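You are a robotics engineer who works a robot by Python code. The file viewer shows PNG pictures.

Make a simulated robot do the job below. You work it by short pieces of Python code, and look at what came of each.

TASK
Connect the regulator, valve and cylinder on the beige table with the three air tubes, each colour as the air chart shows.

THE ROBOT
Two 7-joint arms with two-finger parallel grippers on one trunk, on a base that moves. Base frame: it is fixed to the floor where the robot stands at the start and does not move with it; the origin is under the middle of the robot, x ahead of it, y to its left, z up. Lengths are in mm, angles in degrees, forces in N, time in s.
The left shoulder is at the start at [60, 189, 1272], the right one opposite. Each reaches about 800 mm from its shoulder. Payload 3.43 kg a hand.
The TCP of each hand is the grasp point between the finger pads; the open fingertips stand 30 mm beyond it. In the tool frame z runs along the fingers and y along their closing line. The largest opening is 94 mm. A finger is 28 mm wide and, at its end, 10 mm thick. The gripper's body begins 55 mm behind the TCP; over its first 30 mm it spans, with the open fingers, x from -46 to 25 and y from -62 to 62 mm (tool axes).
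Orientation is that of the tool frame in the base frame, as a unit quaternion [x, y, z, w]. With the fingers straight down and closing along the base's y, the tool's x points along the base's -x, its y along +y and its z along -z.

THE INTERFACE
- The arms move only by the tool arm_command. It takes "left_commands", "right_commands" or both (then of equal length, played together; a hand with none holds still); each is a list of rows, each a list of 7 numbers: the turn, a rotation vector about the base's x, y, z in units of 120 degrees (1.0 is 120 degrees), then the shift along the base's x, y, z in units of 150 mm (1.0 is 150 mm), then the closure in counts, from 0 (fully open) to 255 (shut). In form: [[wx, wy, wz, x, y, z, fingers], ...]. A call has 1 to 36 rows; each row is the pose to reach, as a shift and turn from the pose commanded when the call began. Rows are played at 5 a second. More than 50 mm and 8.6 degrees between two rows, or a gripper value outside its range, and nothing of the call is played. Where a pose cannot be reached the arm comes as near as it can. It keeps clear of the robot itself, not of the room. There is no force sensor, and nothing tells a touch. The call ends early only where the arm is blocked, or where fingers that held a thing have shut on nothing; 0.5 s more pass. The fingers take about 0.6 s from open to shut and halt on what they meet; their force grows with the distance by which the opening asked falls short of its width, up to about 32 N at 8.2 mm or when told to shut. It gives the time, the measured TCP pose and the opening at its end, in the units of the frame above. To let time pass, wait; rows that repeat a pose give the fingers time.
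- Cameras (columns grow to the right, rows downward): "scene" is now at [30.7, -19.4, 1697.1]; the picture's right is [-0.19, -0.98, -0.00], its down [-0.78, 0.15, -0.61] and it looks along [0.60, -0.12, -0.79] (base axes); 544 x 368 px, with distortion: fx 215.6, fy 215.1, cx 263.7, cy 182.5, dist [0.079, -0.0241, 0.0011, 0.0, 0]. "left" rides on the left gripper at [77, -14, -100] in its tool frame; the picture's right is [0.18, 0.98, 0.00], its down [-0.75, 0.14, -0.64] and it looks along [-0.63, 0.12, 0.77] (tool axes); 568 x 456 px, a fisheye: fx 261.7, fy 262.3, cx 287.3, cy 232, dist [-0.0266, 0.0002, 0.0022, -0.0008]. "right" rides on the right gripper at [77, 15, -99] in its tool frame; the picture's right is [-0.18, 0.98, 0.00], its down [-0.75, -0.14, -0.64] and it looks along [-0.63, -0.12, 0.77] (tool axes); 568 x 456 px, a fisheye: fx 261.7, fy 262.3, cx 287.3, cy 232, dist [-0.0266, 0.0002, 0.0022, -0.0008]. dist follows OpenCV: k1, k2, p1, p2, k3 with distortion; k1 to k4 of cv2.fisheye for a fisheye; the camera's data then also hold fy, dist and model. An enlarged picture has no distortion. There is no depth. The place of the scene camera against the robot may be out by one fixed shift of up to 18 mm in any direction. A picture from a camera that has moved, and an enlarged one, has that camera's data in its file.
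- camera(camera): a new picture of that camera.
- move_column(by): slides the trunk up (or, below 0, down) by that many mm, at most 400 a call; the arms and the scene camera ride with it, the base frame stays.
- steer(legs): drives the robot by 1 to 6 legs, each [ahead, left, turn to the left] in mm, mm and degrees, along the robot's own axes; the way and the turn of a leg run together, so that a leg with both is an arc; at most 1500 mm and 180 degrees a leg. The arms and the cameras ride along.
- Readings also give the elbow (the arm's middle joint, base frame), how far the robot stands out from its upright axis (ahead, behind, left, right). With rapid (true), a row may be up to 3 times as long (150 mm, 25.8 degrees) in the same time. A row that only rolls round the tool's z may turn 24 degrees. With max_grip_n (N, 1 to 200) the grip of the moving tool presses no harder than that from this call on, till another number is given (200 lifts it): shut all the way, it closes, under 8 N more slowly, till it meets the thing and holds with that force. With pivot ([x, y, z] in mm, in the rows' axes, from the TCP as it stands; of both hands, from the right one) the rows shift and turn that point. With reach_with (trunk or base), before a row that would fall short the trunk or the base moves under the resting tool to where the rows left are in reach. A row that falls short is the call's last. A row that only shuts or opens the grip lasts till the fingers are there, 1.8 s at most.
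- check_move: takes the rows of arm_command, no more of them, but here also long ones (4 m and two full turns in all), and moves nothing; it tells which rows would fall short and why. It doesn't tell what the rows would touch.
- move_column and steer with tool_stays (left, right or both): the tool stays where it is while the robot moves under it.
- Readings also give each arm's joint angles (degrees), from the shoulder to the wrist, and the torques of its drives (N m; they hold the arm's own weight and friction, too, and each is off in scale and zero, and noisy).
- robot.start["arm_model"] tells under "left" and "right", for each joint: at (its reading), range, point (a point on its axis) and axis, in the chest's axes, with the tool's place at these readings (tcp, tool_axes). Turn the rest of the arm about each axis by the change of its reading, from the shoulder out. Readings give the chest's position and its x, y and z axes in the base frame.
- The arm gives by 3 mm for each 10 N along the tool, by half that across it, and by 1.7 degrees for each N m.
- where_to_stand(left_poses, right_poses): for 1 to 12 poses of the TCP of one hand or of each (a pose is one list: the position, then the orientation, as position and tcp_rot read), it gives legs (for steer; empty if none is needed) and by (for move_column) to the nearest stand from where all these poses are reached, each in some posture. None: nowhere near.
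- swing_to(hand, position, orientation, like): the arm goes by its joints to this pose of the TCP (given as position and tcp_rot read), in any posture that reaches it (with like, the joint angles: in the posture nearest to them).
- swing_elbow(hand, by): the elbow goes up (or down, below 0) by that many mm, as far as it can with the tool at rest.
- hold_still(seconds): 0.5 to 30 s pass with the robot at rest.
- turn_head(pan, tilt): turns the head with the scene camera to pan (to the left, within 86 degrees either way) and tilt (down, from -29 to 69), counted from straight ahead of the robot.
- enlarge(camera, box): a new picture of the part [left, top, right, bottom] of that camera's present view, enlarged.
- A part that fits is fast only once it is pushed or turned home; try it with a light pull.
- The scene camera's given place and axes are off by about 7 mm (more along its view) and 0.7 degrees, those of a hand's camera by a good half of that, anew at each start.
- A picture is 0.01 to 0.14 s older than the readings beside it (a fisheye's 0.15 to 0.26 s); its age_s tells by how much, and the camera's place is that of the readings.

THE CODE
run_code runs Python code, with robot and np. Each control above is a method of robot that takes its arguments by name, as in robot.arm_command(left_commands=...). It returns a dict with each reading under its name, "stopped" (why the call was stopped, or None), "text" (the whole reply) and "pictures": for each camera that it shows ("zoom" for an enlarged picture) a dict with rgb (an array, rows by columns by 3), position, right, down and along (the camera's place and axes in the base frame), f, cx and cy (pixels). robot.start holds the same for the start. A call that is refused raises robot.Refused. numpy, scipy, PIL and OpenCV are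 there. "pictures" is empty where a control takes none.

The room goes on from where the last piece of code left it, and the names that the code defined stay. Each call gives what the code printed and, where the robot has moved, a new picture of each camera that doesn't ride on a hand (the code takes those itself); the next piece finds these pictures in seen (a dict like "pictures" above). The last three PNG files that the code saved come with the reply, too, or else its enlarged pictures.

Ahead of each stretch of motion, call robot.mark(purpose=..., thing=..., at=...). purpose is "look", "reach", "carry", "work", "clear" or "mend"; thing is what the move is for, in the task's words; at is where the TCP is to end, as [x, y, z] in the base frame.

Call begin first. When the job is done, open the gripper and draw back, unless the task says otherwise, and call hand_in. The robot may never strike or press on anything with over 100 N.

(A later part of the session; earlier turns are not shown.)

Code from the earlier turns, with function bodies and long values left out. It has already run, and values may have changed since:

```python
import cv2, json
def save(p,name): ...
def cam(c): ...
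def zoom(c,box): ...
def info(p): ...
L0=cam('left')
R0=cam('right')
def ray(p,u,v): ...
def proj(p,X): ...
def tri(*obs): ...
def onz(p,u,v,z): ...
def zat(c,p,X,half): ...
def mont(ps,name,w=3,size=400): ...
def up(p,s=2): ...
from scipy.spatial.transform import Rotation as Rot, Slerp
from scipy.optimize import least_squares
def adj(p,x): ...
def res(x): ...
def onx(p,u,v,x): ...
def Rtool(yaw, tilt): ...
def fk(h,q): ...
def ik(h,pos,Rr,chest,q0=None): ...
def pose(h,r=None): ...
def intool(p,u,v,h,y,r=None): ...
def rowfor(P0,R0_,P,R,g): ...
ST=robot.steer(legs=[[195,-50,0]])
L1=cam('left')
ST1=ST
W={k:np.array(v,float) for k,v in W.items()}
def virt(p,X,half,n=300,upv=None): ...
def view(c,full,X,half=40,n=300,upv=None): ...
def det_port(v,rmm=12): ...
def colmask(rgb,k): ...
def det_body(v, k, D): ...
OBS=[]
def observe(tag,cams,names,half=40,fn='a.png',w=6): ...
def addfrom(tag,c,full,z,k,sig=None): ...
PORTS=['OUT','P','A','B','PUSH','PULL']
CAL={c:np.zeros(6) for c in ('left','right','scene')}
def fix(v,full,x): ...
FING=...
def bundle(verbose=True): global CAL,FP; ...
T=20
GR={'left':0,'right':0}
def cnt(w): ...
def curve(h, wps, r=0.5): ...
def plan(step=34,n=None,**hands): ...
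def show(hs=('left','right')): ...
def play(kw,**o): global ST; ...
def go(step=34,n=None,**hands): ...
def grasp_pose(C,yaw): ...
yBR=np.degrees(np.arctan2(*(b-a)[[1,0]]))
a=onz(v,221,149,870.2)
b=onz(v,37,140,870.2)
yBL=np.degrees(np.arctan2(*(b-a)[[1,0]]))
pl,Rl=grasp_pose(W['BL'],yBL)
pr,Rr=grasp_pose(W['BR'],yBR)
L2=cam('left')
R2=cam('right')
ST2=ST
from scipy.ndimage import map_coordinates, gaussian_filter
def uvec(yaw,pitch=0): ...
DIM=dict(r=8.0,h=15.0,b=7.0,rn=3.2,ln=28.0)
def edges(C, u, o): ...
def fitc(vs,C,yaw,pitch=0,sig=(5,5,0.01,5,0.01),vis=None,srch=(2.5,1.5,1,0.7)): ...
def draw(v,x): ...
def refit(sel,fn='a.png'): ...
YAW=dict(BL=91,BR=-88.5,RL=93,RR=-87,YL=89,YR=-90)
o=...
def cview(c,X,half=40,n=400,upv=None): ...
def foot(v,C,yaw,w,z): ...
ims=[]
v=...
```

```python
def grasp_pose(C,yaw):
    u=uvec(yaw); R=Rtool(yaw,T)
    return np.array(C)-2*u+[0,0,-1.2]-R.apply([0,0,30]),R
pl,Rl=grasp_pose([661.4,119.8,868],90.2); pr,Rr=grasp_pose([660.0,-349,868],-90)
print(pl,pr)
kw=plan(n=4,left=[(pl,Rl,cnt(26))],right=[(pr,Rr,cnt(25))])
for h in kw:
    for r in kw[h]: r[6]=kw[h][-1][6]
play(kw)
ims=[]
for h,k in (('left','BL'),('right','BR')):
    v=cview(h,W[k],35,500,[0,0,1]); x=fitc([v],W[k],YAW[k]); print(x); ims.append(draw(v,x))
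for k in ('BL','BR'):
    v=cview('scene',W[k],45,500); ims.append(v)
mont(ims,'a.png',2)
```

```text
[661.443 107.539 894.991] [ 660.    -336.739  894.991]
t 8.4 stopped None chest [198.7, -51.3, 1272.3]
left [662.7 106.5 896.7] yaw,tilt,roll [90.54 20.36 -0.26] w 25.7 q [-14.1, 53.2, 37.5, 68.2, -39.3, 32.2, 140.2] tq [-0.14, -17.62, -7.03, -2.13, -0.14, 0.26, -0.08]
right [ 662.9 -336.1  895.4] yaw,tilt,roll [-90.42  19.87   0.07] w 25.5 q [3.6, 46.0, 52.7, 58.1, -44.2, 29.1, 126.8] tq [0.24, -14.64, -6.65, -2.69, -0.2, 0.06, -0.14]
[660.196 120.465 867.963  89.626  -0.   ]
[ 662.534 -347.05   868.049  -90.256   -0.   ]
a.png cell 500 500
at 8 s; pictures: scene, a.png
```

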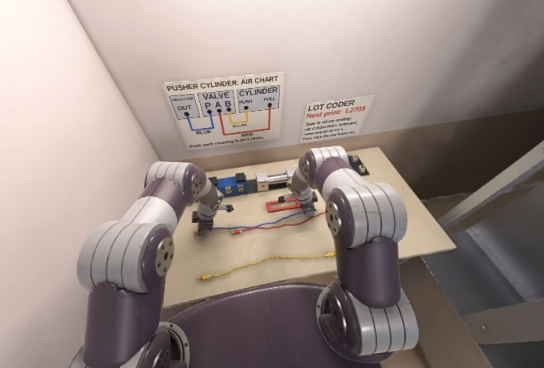

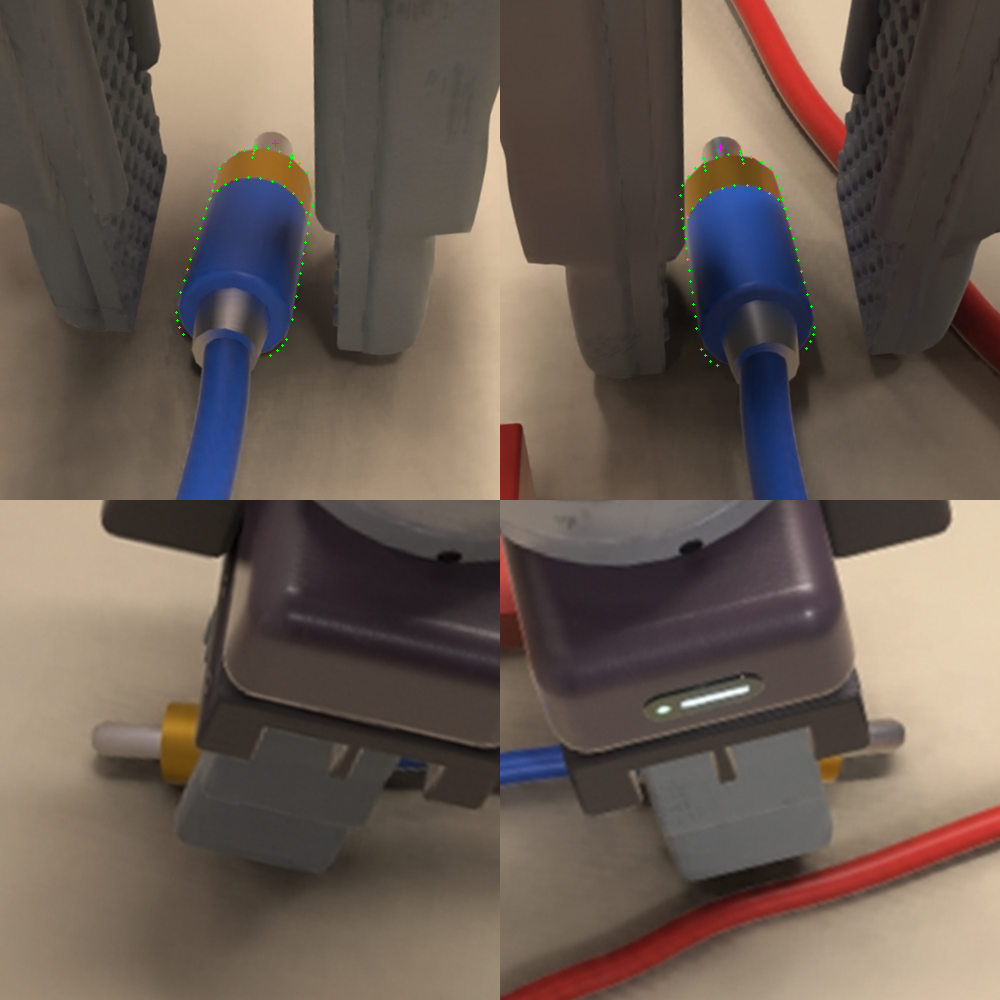

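```python
CMD={'left':[np.array([662.2,106.7,895.9]),Rtool(90.35,20.1),3],'right':[np.array([661.6,-336.5,894.5]),Rtool(-90.15,19.95),3]}
def meas(h): return np.array(ST[h+'_position'],float),Rot.from_quat(ST[h+'_tcp_rot'])
def pose(h,r=None):
    if r is None: return CMD[h][0].copy(),CMD[h][1]
    return np.array(r[h+'_position'],float),Rot.from_quat(r[h+'_tcp_rot'])
def ytr(R): return ((R*Rtool(0,0).inv()).as_euler('ZYX',degrees=True)*[1,-1,1]).round(2)
def show(hs=('left','right')):
    for h in hs:
        P,R=meas(h); print(h,'cmd',CMD[h][0].round(1),ytr(CMD[h][1]),'meas',P,ytr(R),'w',ST[h+'_gripper_width'],'\n    q',ST[h+'_joint angles'],'tq',ST[h+'_joint torques'])
def play(kw,free=True,**o):
    global ST
    ST=robot.arm_command(**kw,**o)
    for h in GR:
        if h+'_commands' in kw:
            r=np.array(kw[h+'_commands'][-1]); GR[h]=r[6]; c=CMD[h]
            c[0]=c[0]+r[3:6]*150; c[1]=Rot.from_rotvec(r[:3]*120,degrees=True)*c[1]; P,R=meas(h)
            if ST['stopped']: CMD[h]=[P,R,1]
            elif free:
                c[2]=min(c[2]+1,6); c[0]=c[0]+(P-c[0])/c[2]; c[1]=Rot.from_rotvec((R*c[1].inv()).as_rotvec()/c[2])*c[1]
    print('t',ST['time_s'],'stopped',ST['stopped'],'chest',ST['chest position']); show([h for h in GR if h+'_commands' in kw])
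    if ST['stopped']: print(ST['text'])
def rel(d,g,w=(0,0,0)): return list(np.array(w)/120)+list(np.array(d)/150)+[g]
play(dict(left_commands=[rel([-1.2,0.8,-1.2],GR['left']),rel([-1.2,0.8,-1.2],255)],right_commands=[rel([0,0,0],GR['right']),rel([0,0,0],255)]))
def tocmd(v,h):
    # put a hand camera's picture at the smoothed pose instead of the noisy reading
    Pm,Rm=meas(h); P,R=pose(h); D=R*Rm.inv(); q=dict(v); q['position']=P+D.apply(v['position']-Pm)
    for k in ('right','down','along'): q[k]=D.apply(v[k])
    return q
HELD={}
def visf(h):
    P0,R0_=pose(h)
    def f(v,P):
        o=R0_.inv().apply(v['position']-P0); Q=R0_.inv().apply(P-P0); t=np.linspace(0.01,1,200)[:,None,None]
        X=Q[None]+(o-Q)[None]*t
        hit=(np.abs(X[...,0])<14.5)&(X[...,2]<30.5)&(X[...,2]>-55)&(np.abs(X[...,1])>np.where(X[...,2]<12,4.5,6.3))&(np.abs(X[...,1])<np.where(X[...,2]<12,24,19))
        return (~hit.any(0)).astype(float)
    return f
ims=[]
for h,k in (('left','BL'),('right','BR')):
    P,R=pose(h); C=P+R.apply([0,0,30])+2*uvec(YAW[k])+[0,0,1.5]; C[2]=868
    v=tocmd(cview(h,C,35,500,[0,0,1]),h); x=fitc([v],C,ytr(R)[0],sig=(3,3,0.3,1,1),vis=visf(h)); ims.append(draw(v,x))
    HELD[h]=(R.inv().apply(x[:3]-P),R.inv().apply(uvec(*x[3:]))); print(x,HELD[h])
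mont(ims,'a.png',2)
```

```text
t 9.0 stopped None chest [198.8, -51.4, 1272.2]
left cmd [660.6 107.6 894.7] [90.4  20.17 -0.07] meas [659.6 107.9 894.6] [90.54 20.36 -0.26] w 13.7 
    q [-14.0, 53.4, 37.7, 68.1, -39.5, 32.1, 140.3] tq [-0.19, -18.74, -6.8, -1.74, -0.28, 0.25, -0.02]
right cmd [ 661.9 -336.5  894.7] [-90.22  19.93   0.02] meas [ 662.9 -336.5  895.2] [-90.42  19.87   0.07] w 13.6 
    q [3.6, 46.0, 52.6, 58.2, -44.2, 29.1, 126.6] tq [0.12, -14.71, -6.8, -3.01, -0.16, 0.1, -0.16]
[659.638 117.267 867.981  91.385   0.013] (array([ 0.122,  0.977, 28.391]), array([-0.939,  0.018,  0.344]))
[ 659.775 -346.934  867.999  -86.798    0.143] (array([-0.724, -2.119, 28.637]), array([-0.939,  0.06 ,  0.338]))
a.png cell 500 500
at 9 s; pictures: scene, a.png
```

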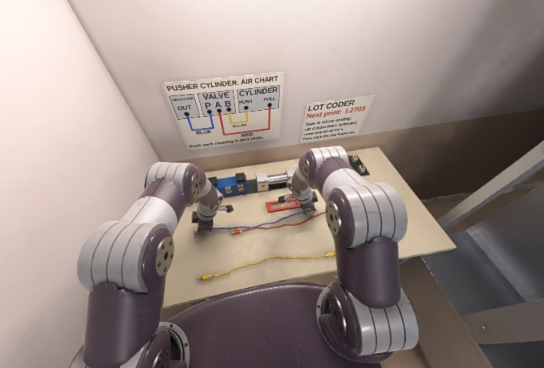

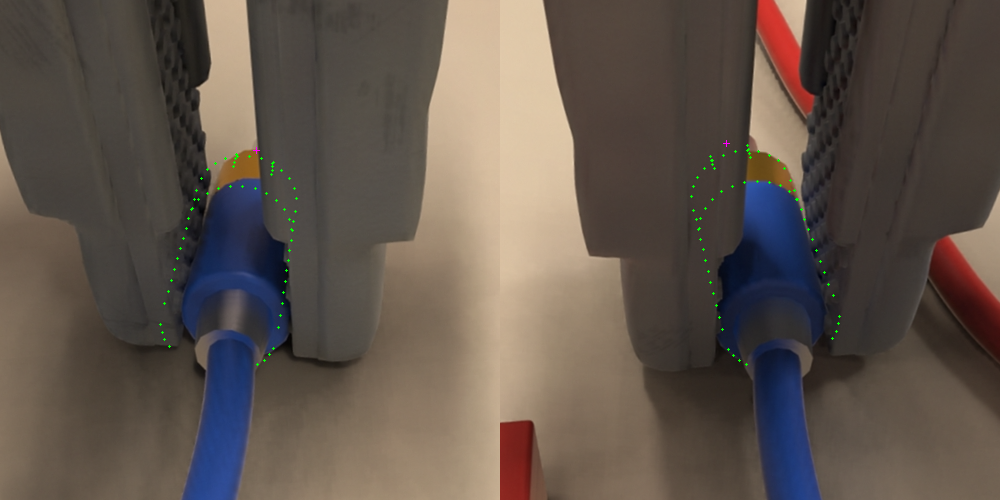

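```python
HOFF={'left':np.array([13.0,0,-27.2]),'right':np.array([11.0,0,-27.2])}  # barrel centre from the TCP at yaw 0
def pre(h,k,gap=12): return W[k]-[DIM['ln']+gap,0,0]-HOFF[h]
R00=Rtool(0,T); pl=pre('left','OUT'); print(pl)
robot.mark(purpose='carry',thing='blue air tube to the regulator OUT port',at=pl.round().tolist())
go(left=[([663,108,985],Rtool(87,T),255),([735,168,980],R00,255),(pl,R00,255)],right=[([665,-328,995],Rtool(-87,T),255),([742,-30,1010],R00,255)])
def both(fn='b.png'): mont([np.ascontiguousarray(cam(c)['rgb'][::-1,::-1]) for c in ('left','right')],fn,2)
both()
X=W['OUT']-[15,0,0]
vs=[tocmd(cview(h,X,35,500,[0,0,1]),h) for h in ('left','right')]; mont(vs,'a.png',2)
```

```text
[752.274 168.106 932.804]
t 14.0 stopped None chest [199.7, -50.2, 1271.0]
left cmd [751.9 168.4 933.1] [ 0.08 19.98 -0.06] meas [750.5 169.4 934.1] [ 0.4  19.92 -0.3 ] w 13.8 
    q [4.3, 61.5, 7.7, 91.4, -70.8, -1.6, 67.2] tq [-0.2, -19.02, -7.43, -1.89, -0.14, -0.17, -0.02]
right cmd [ 741.9  -29.6 1009.9] [ 0.05 19.96 -0.03] meas [ 741.7  -27.9 1009.7] [ 0.26 19.81 -0.16] w 13.6 
    q [-27.1, 43.5, 30.1, 69.1, -25.5, 21.3, 49.4] tq [0.18, -15.62, -8.84, -4.62, -0.01, -0.28, -0.22]
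b.png cell 568 456
a.png cell 500 500
at 14 s; pictures: scene, b.png, a.png
```

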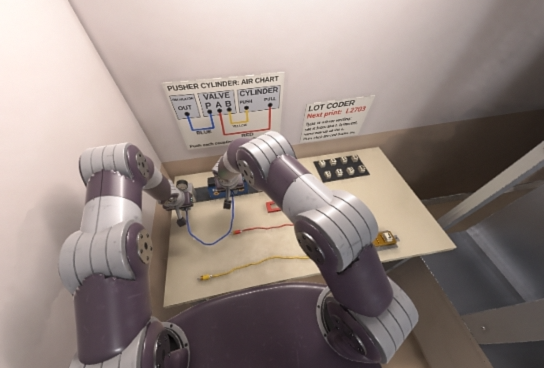

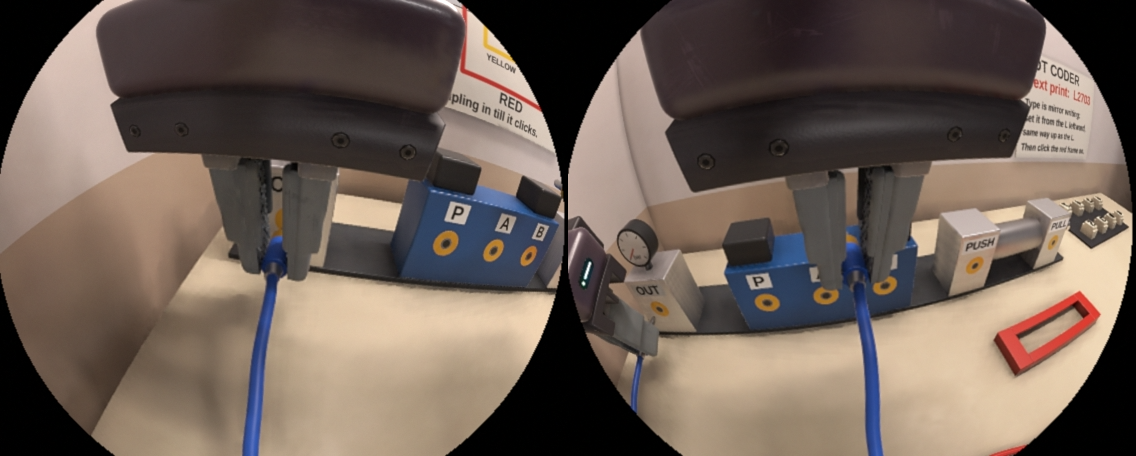

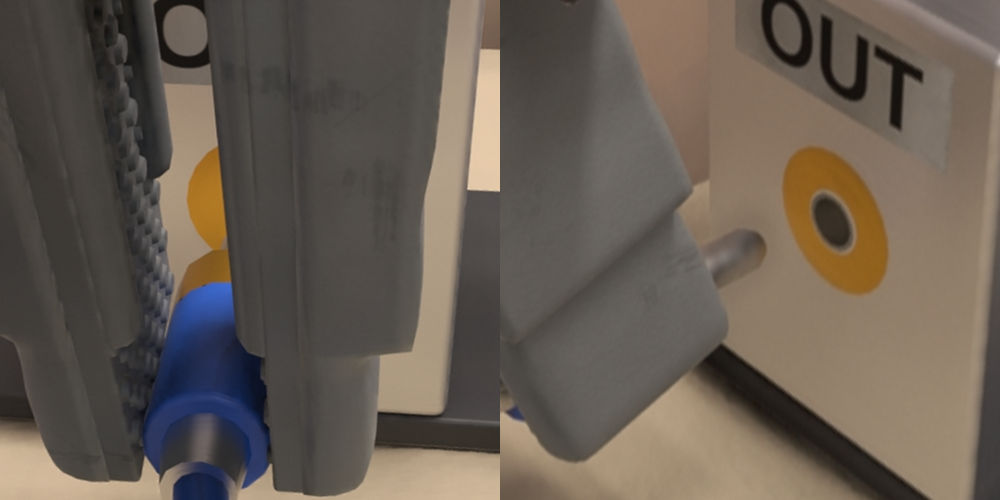

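```python
def circ(C,r,u=(1,0,0),n=60):
    u=np.array(u,float); e1=np.cross([0,0,1],u); e1/=np.linalg.norm(e1); e2=np.cross(u,e1); a=np.linspace(0,2*np.pi,n)[:,None]
    return np.array(C)+r*(np.cos(a)*e1+np.sin(a)*e2)
def fitring(v,k):
    hsv=cv2.cvtColor(v['rgb'],cv2.COLOR_RGB2HSV).astype(int)
    m=((hsv[...,0]>10)&(hsv[...,0]<28)&(hsv[...,1]>150)&(hsv[...,2]>45)).astype(np.uint8)
    cs,_=cv2.findContours(m,cv2.RETR_EXTERNAL,cv2.CHAIN_APPROX_NONE); q=np.concatenate([c[:,0] for c in cs if len(c)>40])
    d=((q[:,0]-v['cx'])/v['f'])[:,None]*v['right']+((q[:,1]-v['cy'])/v['f'])[:,None]*v['down']+v['along']
    X=(v['position']+d*((W[k][0]-v['position'][0])/d[:,0])[:,None]-W[k])[:,1:]
    g=np.arange(-4,4.01,0.1); G=np.stack(np.meshgrid(g,g),-1).reshape(-1,2)
    sc=np.exp(-((np.linalg.norm(X[None]-G[:,None],axis=2)-11.15)/0.2)**2).sum(1)
    return G[sc.argmax()],sc.max()
def line(im,v,P,col): cv2.polylines(im,[(proj(v,P)*16).round().astype(np.int32)],False,col,1,cv2.LINE_AA,4)
def drawc(im,v,C,u,col=(0,255,0)):
    for s,r in ((-15,7.2),(7,7.5),(15,7.5),(27,3),(29,1.8),(-22,4.3)): 
        for q in proj(v,circ(C+s*u,r,u,int(r*5)+8)): cv2.circle(im,(int(round(q[0])),int(round(q[1]))),0,col,-1)
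def align(h,k,cams=('left','right'),half=30,gap=None):
    global AV
    P,R=pose(h); D=R*R00.inv(); C=P+D.apply(HOFF[h]); u=D.apply([1,0,0]); ims=[]; AV={}
    print('nominal tip - port',C+29*u-W[k])
    for c in cams:
        v=cview(c,(W[k]+C)/2-([6,0,0] if c==h else [-8,0,0]),half,640,[0,0,1])
        if v is None: continue
        if c!='scene': v=tocmd(v,c)
        try: off,sc=fitring(v,k)
        except Exception: off,sc=np.zeros(2),0
        Pk=W[k]+[0,*off]; print(c,'port offset y,z',off,round(sc)); AV[c]=(v,Pk)
        im=np.clip(v['rgb'].astype(float)*1.3,0,255).astype(np.uint8); line(im,v,circ(Pk,11.2),(255,0,255)); line(im,v,[Pk,Pk-[25,0,0]],(255,0,255))
        drawc(im,v,C+(0 if c==h else Pk-W[k]),u); ims.append(im)
    mont(ims,'a.png',len(ims))
observe('s3',['left','right'],PORTS,fn='c.png'); bundle()
align('left','OUT')
```

```text
c.png cell 300 300
left [-3.11 -3.54 -1.34 -0.15  0.16  0.31] [0.3  0.53 0.7  0.09 0.08 0.06]
right [ 0.12 -0.28  5.11 -0.08  0.15 -0.13] [0.27 0.52 0.68 0.08 0.07 0.06]
scene [-5.97  3.62 10.43 -0.12 -0.41 -0.06] [1.91 1.88 1.08 0.12 0.12 0.08]
finger [13.767  1.102 29.888 11.232] rms 0.5025759703262881
OUT [806.  167.9 905.2] [0.7 0.5 0.8]
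P [806.2  43.1 905.2] [0.6 0.4 0.8]
A [806.2 -11.8 905.2] [0.6 0.4 0.8]
B [806.2 -66.7 905.2] [0.6 0.4 0.8]
PUSH [ 806.4 -166.5  905.2] [0.6 0.4 0.8]
PULL [ 806.5 -306.2  905.2] [0.6 0.5 0.8]
BL [660.  120.3 867.6] [0.6 0.5 0.8]
BR [ 661.  -348.9  867.7] [0.6 0.5 0.8]
RL [625.9 -22.2 867.6] [0.5 0.4 0.8]
RR [ 653.3 -490.6  867.6] [0.6 0.6 0.8]
YL [477.2 104.5 867.6] [0.5 0.4 0.8]
YR [ 470.3 -364.6  867.7] [0.5 0.5 0.8]
('s1', 'right') [ 0.18 -0.48  0.08  0.05  0.    0.1 ]
('s1', 'scene') [ 0.04 -0.05  0.35  0.   -0.01  0.  ]
('s2', 'left') [ 1.06  0.64 -0.67 -0.02  0.04  0.03]
('s2', 'right') [ 0.84 -0.65  0.52 -0.    0.03 -0.01]
('s3', 'left') [-0.09  0.25  0.56 -0.01  0.04 -0.03]
('s3', 'right') [ 0.51  0.51 -0.84 -0.02  0.04 -0.04]
nominal tip - port [-12.085   0.485   0.693]
left port offset y,z [-1.3 -0.7] 145
right port offset y,z [-3.7  1.2] 367
a.png cell 640 640
at 14 s; pictures: c.png, a.png
```

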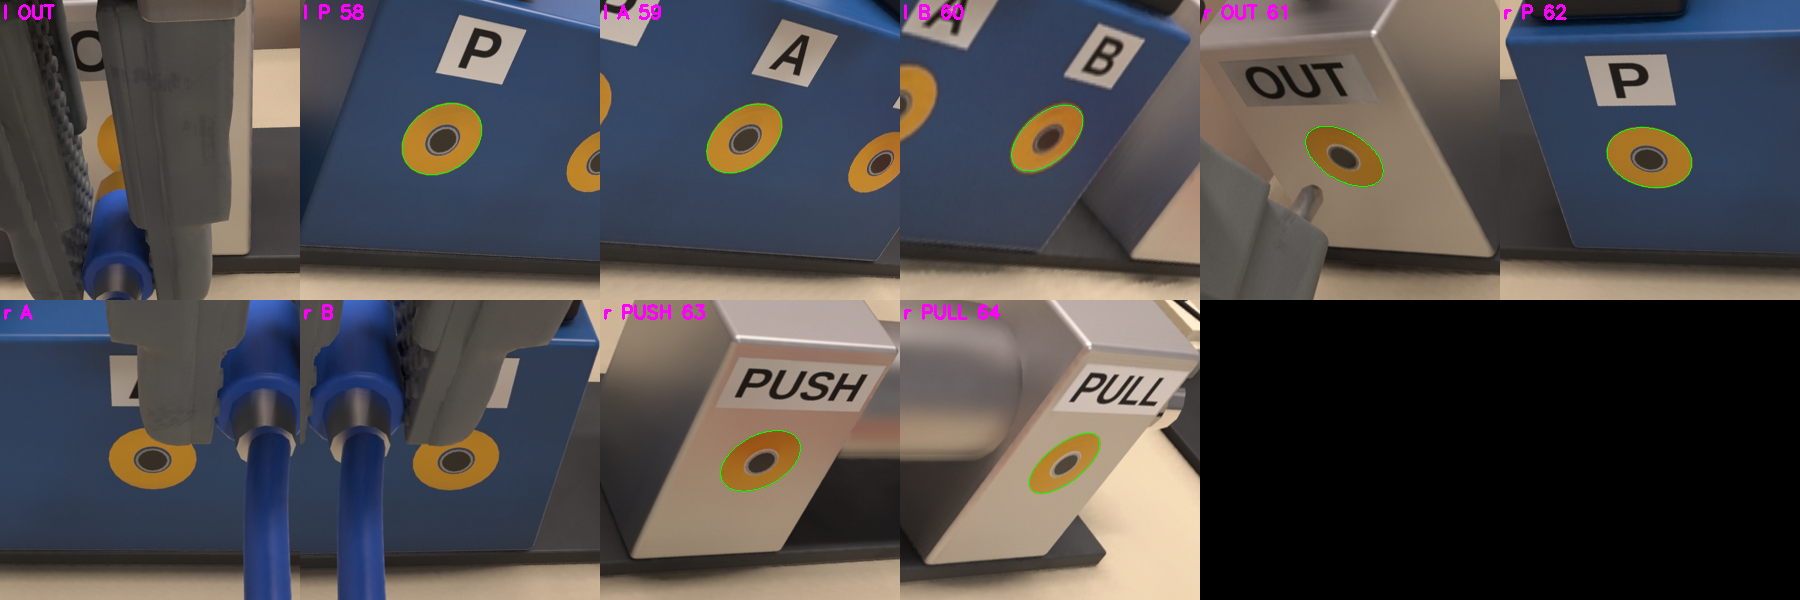

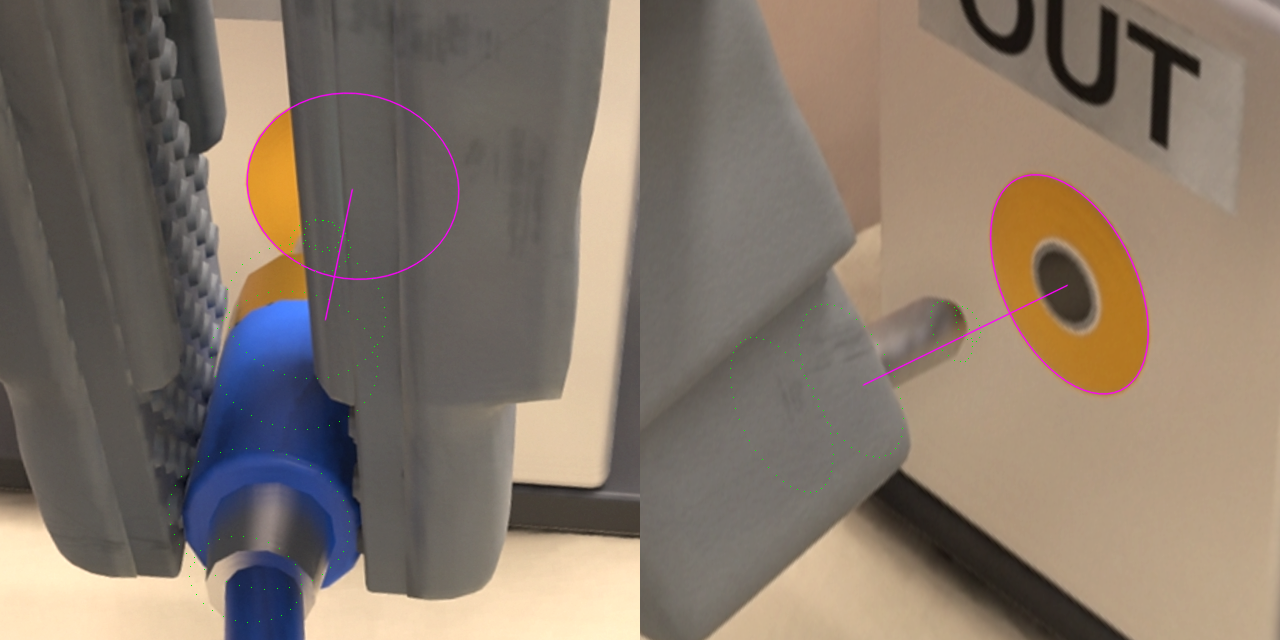

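```python
robot.mark(purpose='work',thing='push the blue coupling into the regulator OUT port',at=[782,168,931])
play(dict(left_commands=[rel([3,-0.4,-1.0],255),rel([7,-0.6,-1.6],255),rel([11,-0.6,-1.6],255),rel([15,-0.6,-1.6],255),rel([18,-0.6,-1.6],255)]),free=False)
HOFF['left']=np.array([12.0,-1.1,-27.2])
align('left','OUT')
```

```text
t 15.6 stopped None chest [198.6, -49.9, 1282.5]
left cmd [769.9 167.8 931.5] [ 0.08 19.98 -0.06] meas [767.2 170.3 930.2] [-0.1  20.62 -0.1 ] w 13.7 
    q [4.1, 74.7, -11.9, 96.6, -84.8, -1.5, 81.1] tq [-0.47, -20.55, -7.78, -2.44, -0.01, 0.03, -0.1]
nominal tip - port [ 4.916 -1.216 -0.906]
left port offset y,z [-3.   2.8] 117
right port offset y,z [-3.2  2.1] 310
a.png cell 640 640
at 16 s; pictures: scene, a.png
```

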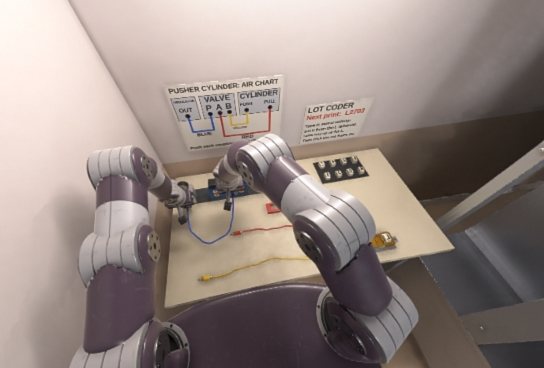

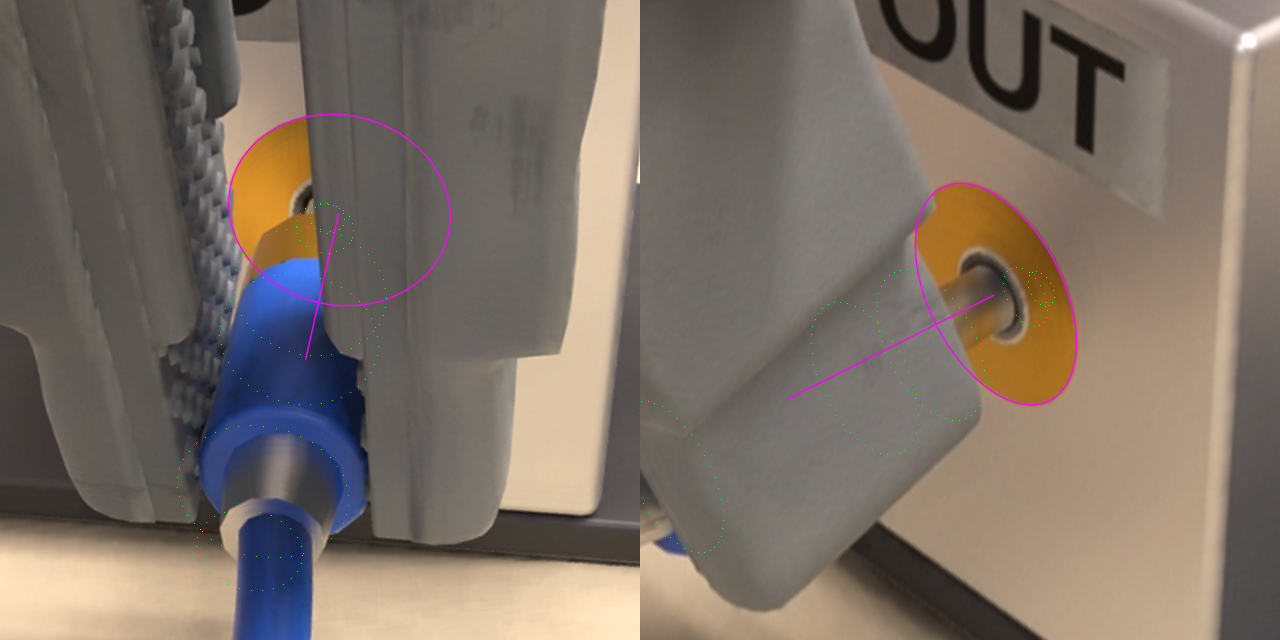

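```python
r=robot.camera(camera='left'); print(r['text']); print(r.keys())
def camintool(p,h,st):
    P,R=pose(h,st); return R.inv().apply(p['position']-P),R.inv().apply([p['right'],p['down'],p['along']])
print(camintool(L0,'left',robot.start),camintool(L1,'left',ST1),camintool(L2,'left',ST2),camintool(r['pictures']['left'],'left',ST),sep='\n')
print(camintool(R0,'right',robot.start))
```

```text
taken
dict_keys(['stopped', 'text', 'taken', 'pictures'])
(array([ 77.9  , -13.901, -99.528]), array([[ 0.186,  0.983, -0.001],
       [-0.754,  0.142, -0.641],
       [-0.63 ,  0.12 ,  0.768]]))
(array([ 78.096, -13.804, -97.972]), array([[ 0.183,  0.983, -0.   ],
       [-0.754,  0.141, -0.641],
       [-0.631,  0.118,  0.767]]))
(array([ 77.553, -14.44 , -98.474]), array([[ 0.187,  0.982, -0.   ],
       [-0.754,  0.143, -0.641],
       [-0.63 ,  0.12 ,  0.768]]))
(array([  77.413,  -16.458, -100.259]), array([[ 0.188,  0.982,  0.   ],
       [-0.753,  0.144, -0.642],
       [-0.631,  0.12 ,  0.766]]))
(array([ 77.368,  15.855, -99.2  ]), array([[-0.186,  0.983, -0.   ],
       [-0.753, -0.143, -0.642],
       [-0.631, -0.119,  0.766]]))
at 16 s; pictures: none, as the robot has not moved
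```

```python
def ortho(M):
    U,_,Vt=np.linalg.svd(M); return U@Vt
NOM={'left':(np.array([77.5,-14.7,-99.2]),ortho(np.array([[0.186,0.9826,0],[-0.7537,0.1425,-0.6415],[-0.6305,0.1192,0.767]]))),
'right':(np.array([77.5,14.7,-99.2]),ortho(np.array([[-0.186,0.9826,0],[-0.7537,-0.1425,-0.6415],[-0.6305,-0.1192,0.767]])))}
def pose_from_cam(full,h):
    R=Rot.from_matrix(ortho(np.array([full['right'],full['down'],full['along']]).T@NOM[h][1])); return full['position']-R.apply(NOM[h][0]),R
def fakest(full,h):
    P,R=pose_from_cam(full,h); return {h+'_position':P,h+'_tcp_rot':R.as_quat()}
FING=[(c,z,full,fakest(full,c),hg,uv,sx,sy) for c,z,full,st,hg,uv,sx,sy in FING]
bundle()
def tocmd(v,h):
    Pm,Rm=pose_from_cam(cam(h),h); P,R=pose(h); D=R*Rm.inv(); q=dict(v); q['position']=P+D.apply(v['position']-Pm)
    for k in ('right','down','along'): q[k]=D.apply(v[k])
    return q
for h in GR:
    P,R=pose_from_cam(cam(h),h); print(h,P,ytr(R))
show()
HOFF['left']=np.array([12.5,0,-27.2])
align('left','OUT')
```

```text
left [-2.24 -3.68 -1.24 -0.16  0.18  0.27] [0.3  0.53 0.69 0.09 0.08 0.06]
right [ 1.17 -0.22  5.03 -0.09  0.17 -0.16] [0.27 0.52 0.68 0.08 0.07 0.06]
scene [-6.58  3.88 10.38 -0.1  -0.42 -0.1 ] [1.91 1.88 1.07 0.12 0.12 0.08]
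finger [13.75   1.002 29.809 11.231] rms 0.4802362543131036
OUT [805.8 168.6 905.2] [0.7 0.5 0.8]
P [806.1  43.9 905.2] [0.6 0.4 0.8]
A [806.2 -10.9 905.2] [0.5 0.4 0.8]
B [806.2 -65.9 905.2] [0.5 0.4 0.8]
PUSH [ 806.5 -165.7  905.2] [0.5 0.4 0.8]
PULL [ 806.7 -305.4  905.2] [0.6 0.5 0.8]
BL [659.8 121.  867.7] [0.5 0.4 0.8]
BR [ 661.3 -348.2  867.7] [0.5 0.5 0.8]
RL [625.9 -21.5 867.7] [0.5 0.4 0.8]
RR [ 653.6 -490.   867.7] [0.6 0.6 0.8]
YL [477.1 105.  867.6] [0.5 0.4 0.8]
YR [ 470.6 -364.1  867.7] [0.5 0.5 0.8]
('s1', 'right') [-0.19 -0.36  0.13  0.05 -0.    0.09]
('s1', 'scene') [ 0.01 -0.05  0.33  0.   -0.01 -0.  ]
('s2', 'left') [ 0.41  1.06 -0.27 -0.03  0.02  0.04]
('s2', 'right') [ 0.15 -1.05 -0.    0.    0.   -0.01]
('s3', 'left') [-0.2   0.36  0.51 -0.02  0.04 -0.04]
('s3', 'right') [ 0.3   0.35 -0.85 -0.01  0.04 -0.04]
left [766.935 168.686 931.306] [ 0.01 20.67 -0.14]
right [ 740.883  -28.94  1010.062] [ 0.21 19.91 -0.2 ]
left cmd [769.9 167.8 931.5] [ 0.08 19.98 -0.06] meas [767.2 170.3 930.2] [-0.1  20.62 -0.1 ] w 13.7 
    q [4.1, 74.7, -11.9, 96.6, -84.8, -1.5, 81.1] tq [-0.47, -20.55, -7.78, -2.44, -0.01, 0.03, -0.1]
right cmd [ 741.9  -29.6 1009.9] [ 0.05 19.96 -0.03] meas [ 741.7  -27.9 1009.7] [ 0.14 19.81 -0.14] w 13.6 
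    q [-27.1, 44.7, 30.6, 68.1, -26.4, 20.6, 50.3] tq [0.2, -16.1, -8.85, -4.25, -0.02, -0.29, -0.21]
nominal tip - port [ 5.624 -0.854 -0.973]
left port offset y,z [-1.3  1.6] 118
right port offset y,z [-3.   2.9] 284
a.png cell 640 640
at 16 s; pictures: a.png
```

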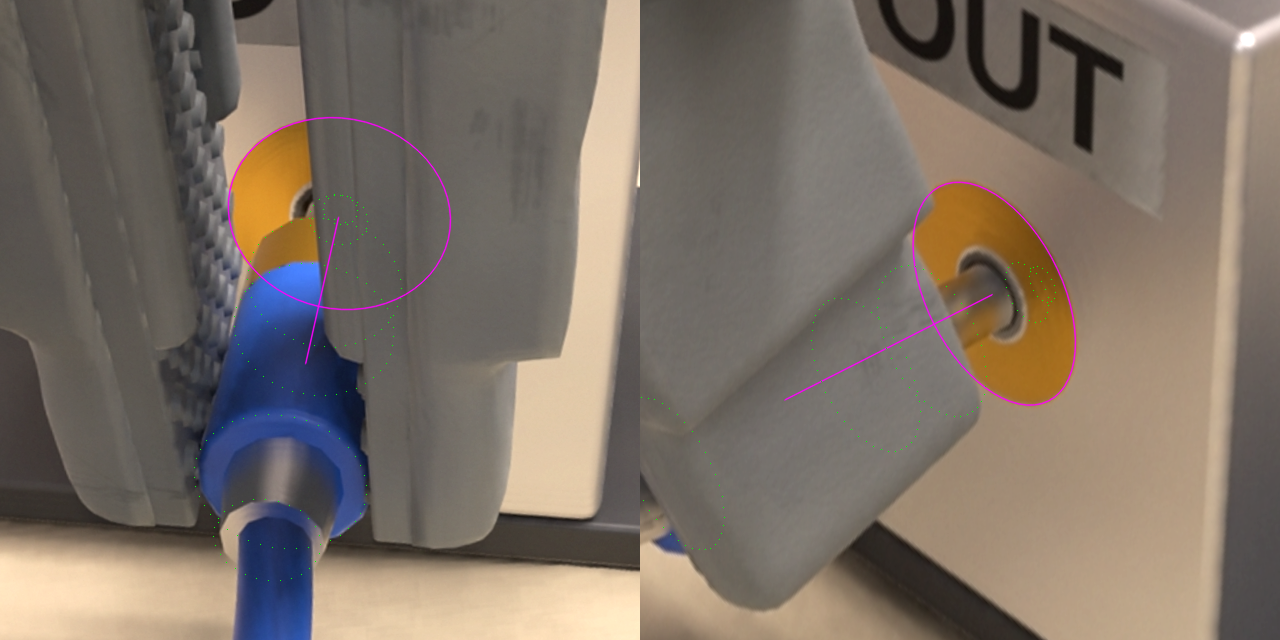

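```python
def jac(h,q):
    p,R,P=fk(h,q); e=p+R@np.array([0,0,28]); J=[]
    for i in range(7):
        qq=np.array(q,float); qq[i]+=0.01; p2,R2,_=fk(h,qq); J.append((p2+R2@np.array([0,0,28])-e)/np.radians(0.01)/1000)
    return np.array(J)
REF={}
def tare(h): REF[h]=np.array(ST[h+'_joint torques'])
def force(h):
    J=jac(h,ST[h+'_joint angles']); w=1/np.array([.3,.7,.4,.3,.1,.1,.1])
    F=np.linalg.lstsq(J*w[:,None],(np.array(ST[h+'_joint torques'])-REF[h])*w,rcond=None)[0]
    P,R=pose_from_cam(cam(h),h); print(h,'force~',F.round(1),'true-cmd',((P+meas(h)[0])/2-pose(h)[0]).round(1),'pos',((P+meas(h)[0])/2).round(1))
tare('left')
play(dict(left_commands=[rel([x,0,0],255) for x in (2.5,5.5,8)]),free=False); force('left')
align('left','OUT')
```

```text
t 16.8 stopped None chest [197.5, -49.3, 1302.6]
left cmd [777.9 167.8 931.5] [ 0.08 19.98 -0.06] meas [772.8 169.7 930.9] [ 0.16 20.51 -0.26] w 13.7 
    q [4.0, 78.8, -12.3, 92.3, -114.5, -1.7, 110.9] tq [-0.73, -22.29, -8.79, -3.81, -0.08, 0.27, -0.04]
left force~ [ 2.9 -0.1  0.2] true-cmd [-5.4  1.4 -0.2] pos [772.5 169.2 931.3]
nominal tip - port [13.624 -0.854 -0.973]
left port offset y,z [-1.8  3. ] 77
right port offset y,z [-3.9  2.1] 219
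a.png cell 640 640
at 17 s; pictures: scene, a.png
```

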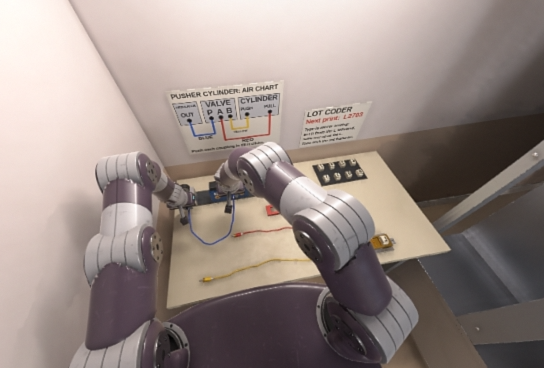

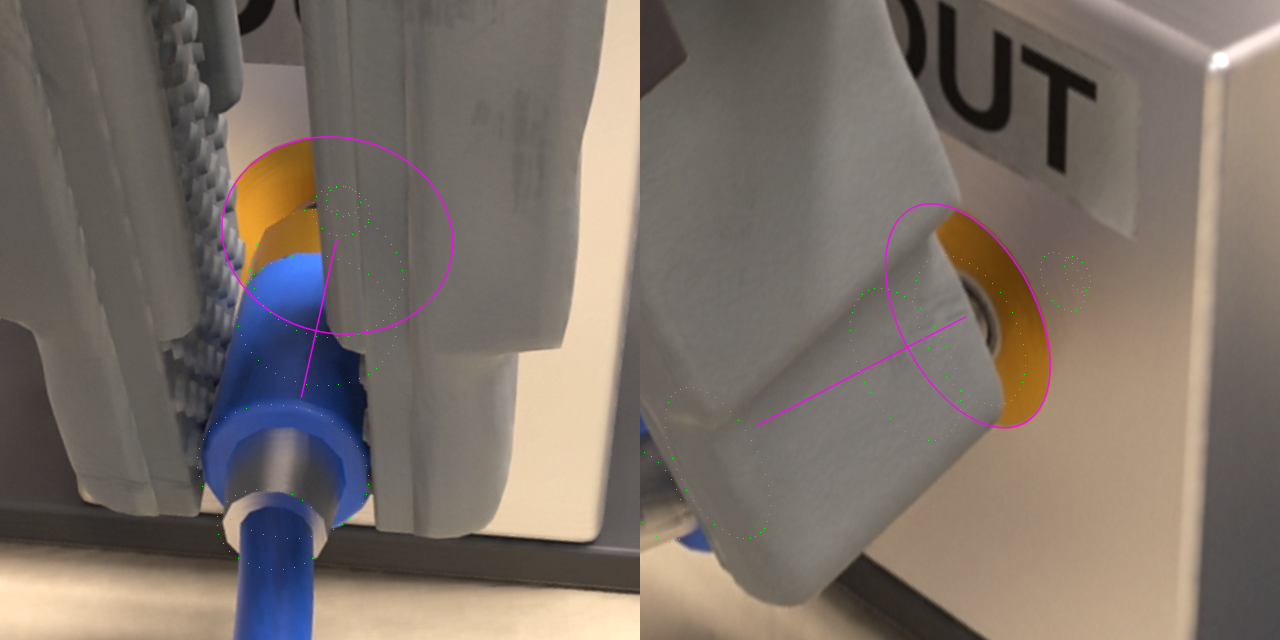

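```python
kw=dict(left_commands=[rel([x,0,0],255) for x in (3,6,8.5,8.5)])
print(robot.check_move(**kw)['text'])
play(kw,free=False); force('left'); print(ST['text'])
align('left','OUT')
```

```text
every row is in reach
t 18.0 stopped None chest [196.5, -50.3, 1323.9]
left cmd [786.4 167.8 931.5] [ 0.08 19.98 -0.06] meas [779.9 169.6 931.2] [ 0.06 20.04 -0.36] w 13.7 
    q [4.1, 83.2, -12.2, 86.8, -141.7, -2.9, 137.9] tq [-0.79, -22.88, -9.8, -5.15, 0.11, 1.29, -0.09]
left force~ [ 8.2  0.3 -3.4] true-cmd [-7.4  1.6 -0.1] pos [779.1 169.4 931.3]
time_s: 18.0
left_position: [779.9, 169.6, 931.2]
left_tcp_rot: [0.0, 0.985, -0.003, 0.174]
left_gripper_width: 13.7
left_joint angles: [4.1, 83.2, -12.2, 86.8, -141.7, -2.9, 137.9]
left_joint torques: [-0.79, -22.88, -9.8, -5.15, 0.11, 1.29, -0.09]
left_elbow: [574.8, 159.8, 1360.1]
right_position: [739.9, -29.4, 1011.7]
right_tcp_rot: [-0.001, 0.985, -0.001, 0.172]
right_gripper_width: 13.6
right_joint angles: [-27.0, 46.9, 42.1, 54.4, -26.2, 20.6, 50.1]
right_joint torques: [0.22, -15.57, -8.83, -4.77, -0.12, -0.34, -0.19]
right_elbow: [498.9, -113.4, 1401.8]
left joints allow a turn about the tool's z of: [330.0, -20.0]
trunk travel left (down, up): [-874.0, 116.0]
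robot x, y, heading: [195.0, -49.0, -0.2]
stands out: [606.0, 250.0, 273.0, 276.0]
chest position: [196.5, -50.3, 1323.9]
chest axes: [[1.0, -0.0017, -0.0004], [0.0017, 1.0, -0.0008], [0.0004, 0.0008, 1.0]]
head pan, tilt: [-11.1, 52.1]
nominal tip - port [22.124 -0.854 -0.973]
left port offset y,z [-2.9 -3.5] 68
right port offset y,z [-2.6  1.8] 78
a.png cell 640 640
at 18 s; pictures: scene, a.png
```

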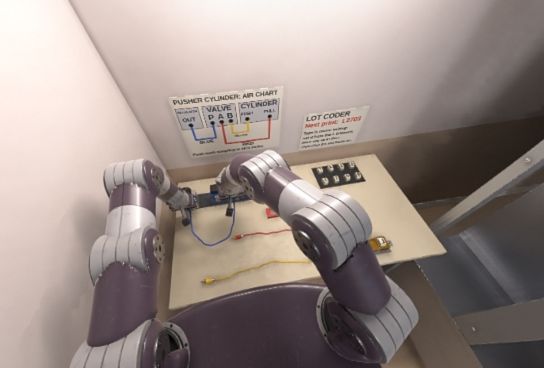

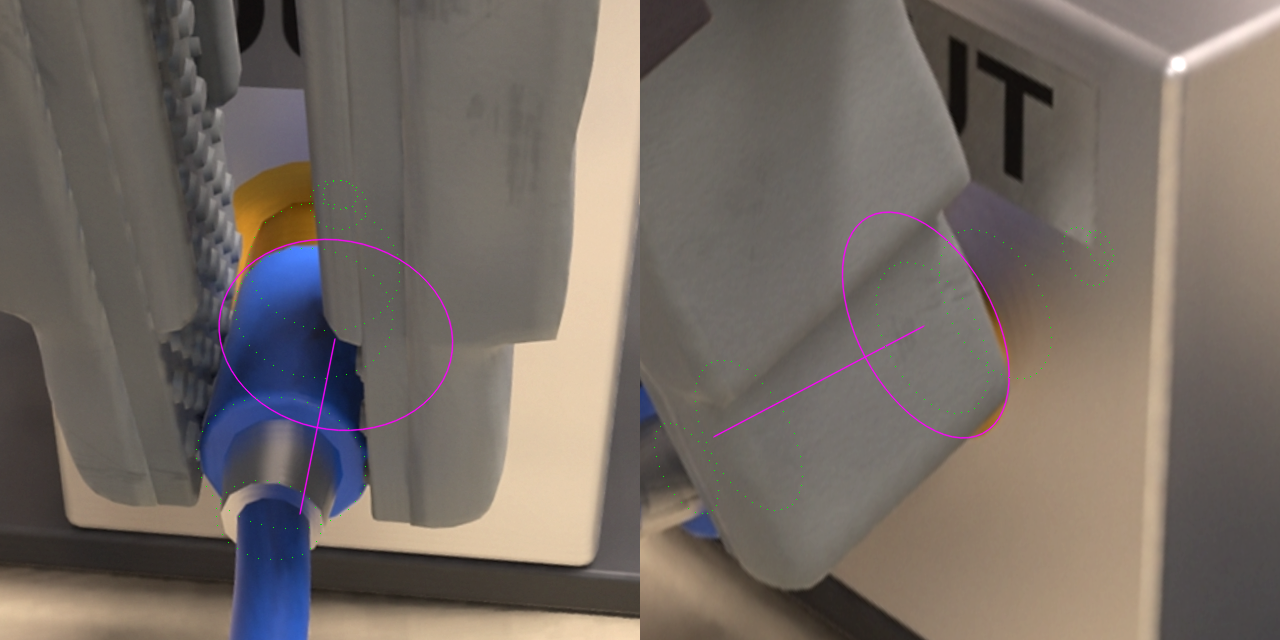

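```python
def gapview(h,fn='a.png'):
    P,R=pose(h); D=R*R00.inv(); C=P+D.apply(HOFF[h]); u=D.apply([1,0,0]); S=C+15*u
    v=tocmd(cview(h,S+[-2,0,6],13,600,[0,0,1]),h)
    sg=1 if h=='left' else -1
    lab=gaussian_filter(cv2.cvtColor(v['rgb'],cv2.COLOR_RGB2LAB).astype(float),(1,1,0))
    def prof(r,ss,a0=15,a1=45):
        a=np.radians(np.linspace(a0,a1,15)); o=[]
        for s in ss:
            q=proj(v,C+s*u+r*np.c_[0*a,sg*np.sin(a),np.cos(a)]); o.append([map_coordinates(lab[...,c],[q[:,1],q[:,0]],order=1).mean() for c in range(3)])
        return np.array(o)
    ss=np.arange(2,12,0.05); g=np.linalg.norm(np.gradient(prof(7.4,ss),axis=0),axis=1); sb=ss[g.argmax()]
    ss=np.arange(12,26,0.05); g=-np.gradient(prof(11.1,ss)[:,2]); sr=ss[g.argmax()]
    print('colour edge at',round(sb,2),'face at',round(sr,2),'gap',round(sr-sb-8,2))
    im=np.clip(v['rgb']*1.5,0,255).astype(np.uint8); im2=im.copy(); line(im2,v,circ(C+sb*u,7.4,u),(0,255,0)); line(im2,v,circ(C+(sb+8)*u,7.4,u),(0,255,0)); line(im2,v,circ(C+sr*u,11.1,u),(255,0,255)); mont([im,im2],fn,2)
    return sr-sb-8
gapview('left')
```

```text
colour edge at 7.6 face at 17.05 gap 1.45
a.png cell 600 600
at 18 s; pictures: a.png
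```

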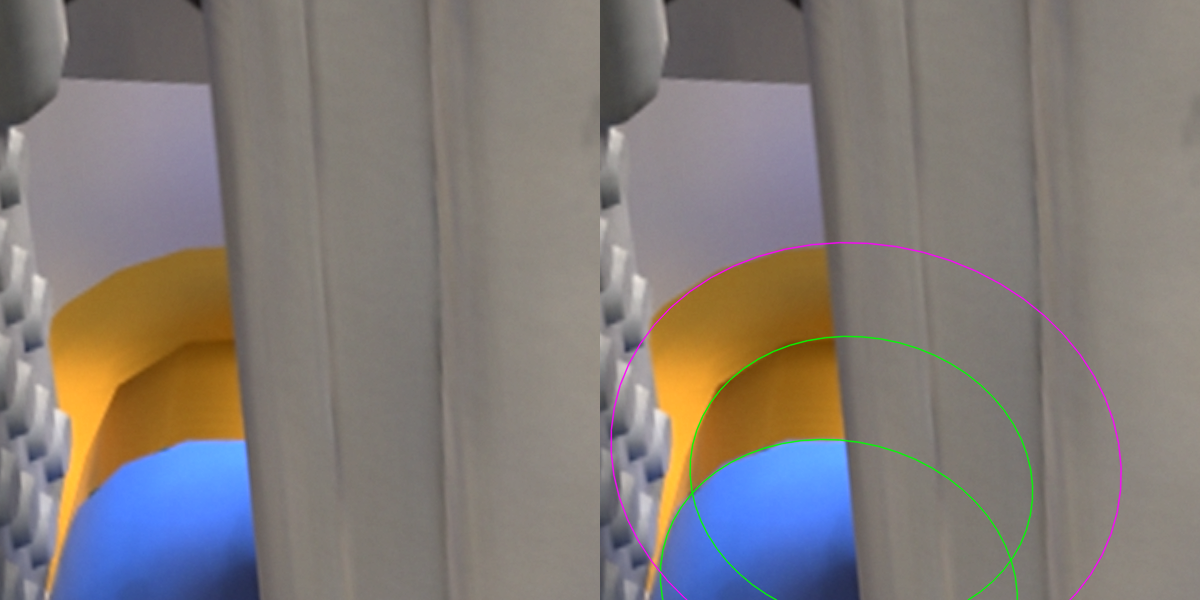

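```python
play(dict(left_commands=[rel([x,0,0],255) for x in (1.5,3,3)]),free=False); force('left'); gapview('left')
```

```text
t 18.6 stopped None chest [195.2, -48.9, 1323.9]
left cmd [789.4 167.8 931.5] [ 0.08 19.98 -0.06] meas [780.1 169.5 931.4] [-0.04 19.7  -0.46] w 13.7 
    q [4.0, 83.4, -12.3, 86.0, -153.5, -3.7, 149.9] tq [-1.45, -24.05, -10.75, -6.07, 0.05, 1.93, -0.01]
left force~ [11.2 -0.7 -4.1] true-cmd [-9.6  1.  -0.3] pos [779.8 168.8 931.2]
colour edge at 7.6 face at 16.95 gap 1.35
a.png cell 600 600
at 19 s; pictures: scene, a.png
```

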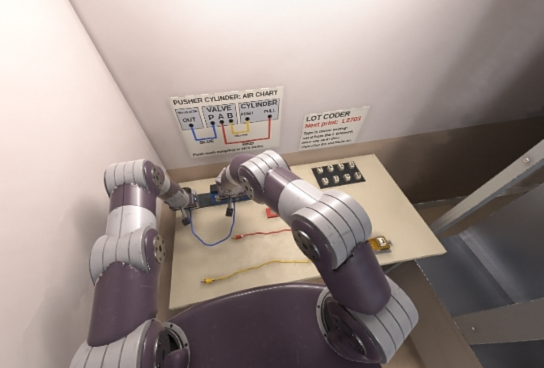

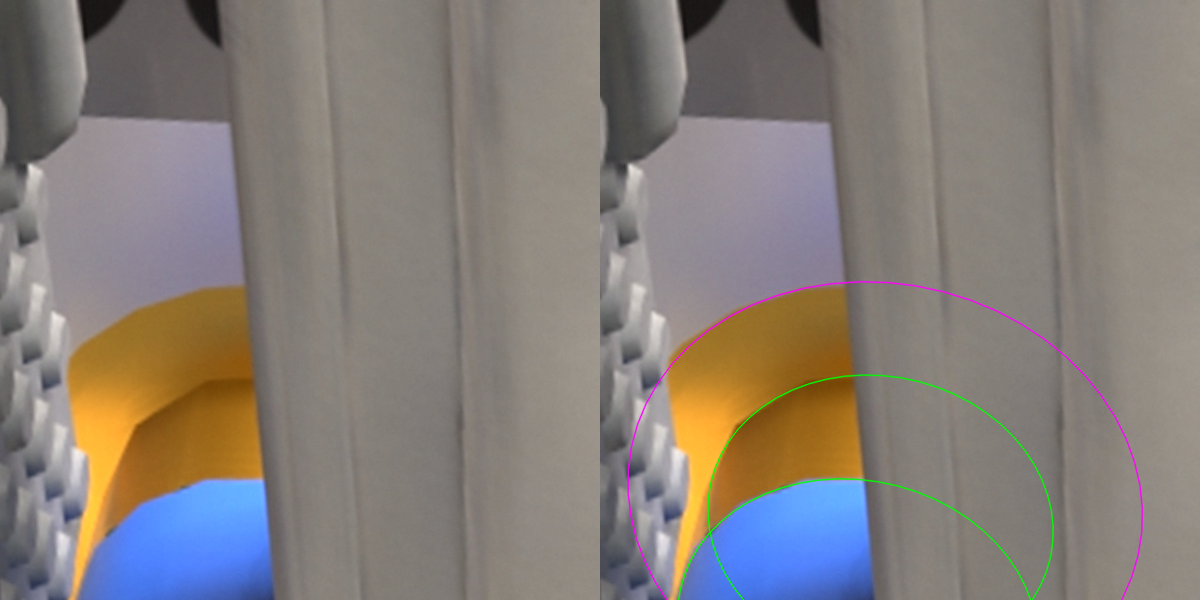

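```python
robot.mark(purpose='work',thing='light pull on the blue coupling in OUT',at=[777,169,931])
play(dict(left_commands=[rel([x,0,0],255) for x in (-5,-10,-14.5,-14.5)]),free=False); force('left'); gapview('left')
```

```text
t 19.5 stopped None chest [200.0, -50.0, 1323.9]
left cmd [774.9 167.8 931.5] [ 0.08 19.98 -0.06] meas [779.9 169.2 931.3] [-0.04 20.04  0.24] w 13.7 
    q [3.8, 81.5, -10.3, 87.5, -141.4, -1.5, 138.0] tq [-0.32, -18.48, -5.59, -0.45, -0.07, -0.56, -0.08]
left force~ [-3.4  0.2 -1.6] true-cmd [ 4.4  1.7 -0. ] pos [779.3 169.4 931.4]
colour edge at 7.65 face at 17.05 gap 1.4
a.png cell 600 600
at 20 s; pictures: scene, a.png
```

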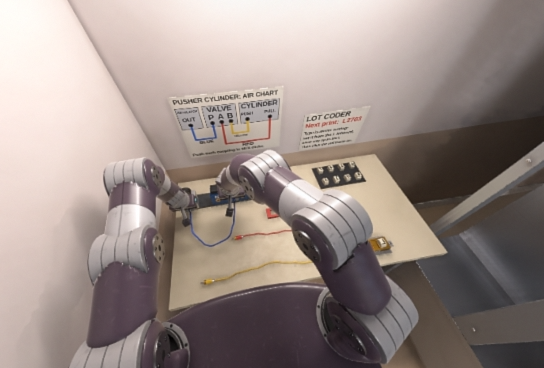

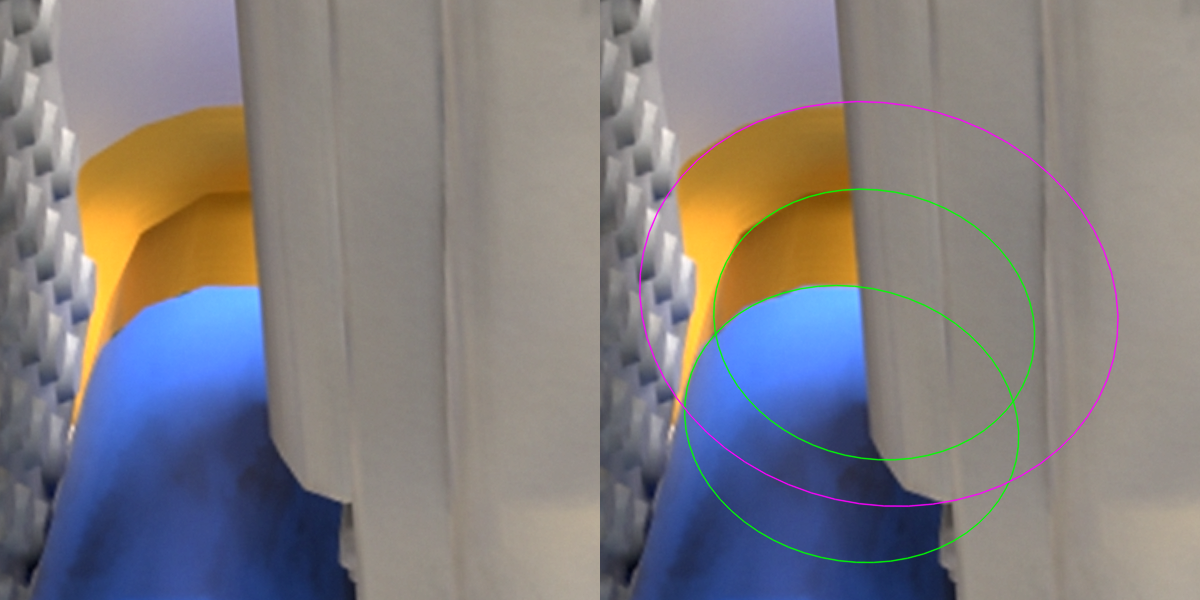

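```python
play(dict(left_commands=[rel([x,0,0],255) for x in (-2,-4,-4)]),free=False); force('left'); gapview('left')
```

```text
t 20.5 stopped None chest [200.2, -49.9, 1323.9]
left cmd [770.9 167.8 931.5] [ 0.08 19.98 -0.06] meas [775.6 170.2 931.8] [ 0.14 20.73 -0.14] w 13.7 
    q [3.9, 70.0, 12.8, 75.3, -127.5, -1.7, 123.9] tq [-0.1, -16.36, -4.49, 0.75, -0.21, -0.87, -0.02]
left force~ [-6.3  0.  -1.8] true-cmd [4.4 1.9 0.1] pos [775.3 169.7 931.6]
colour edge at 7.6 face at 18.95 gap 3.35
a.png cell 600 600
at 20 s; pictures: scene, a.png
```

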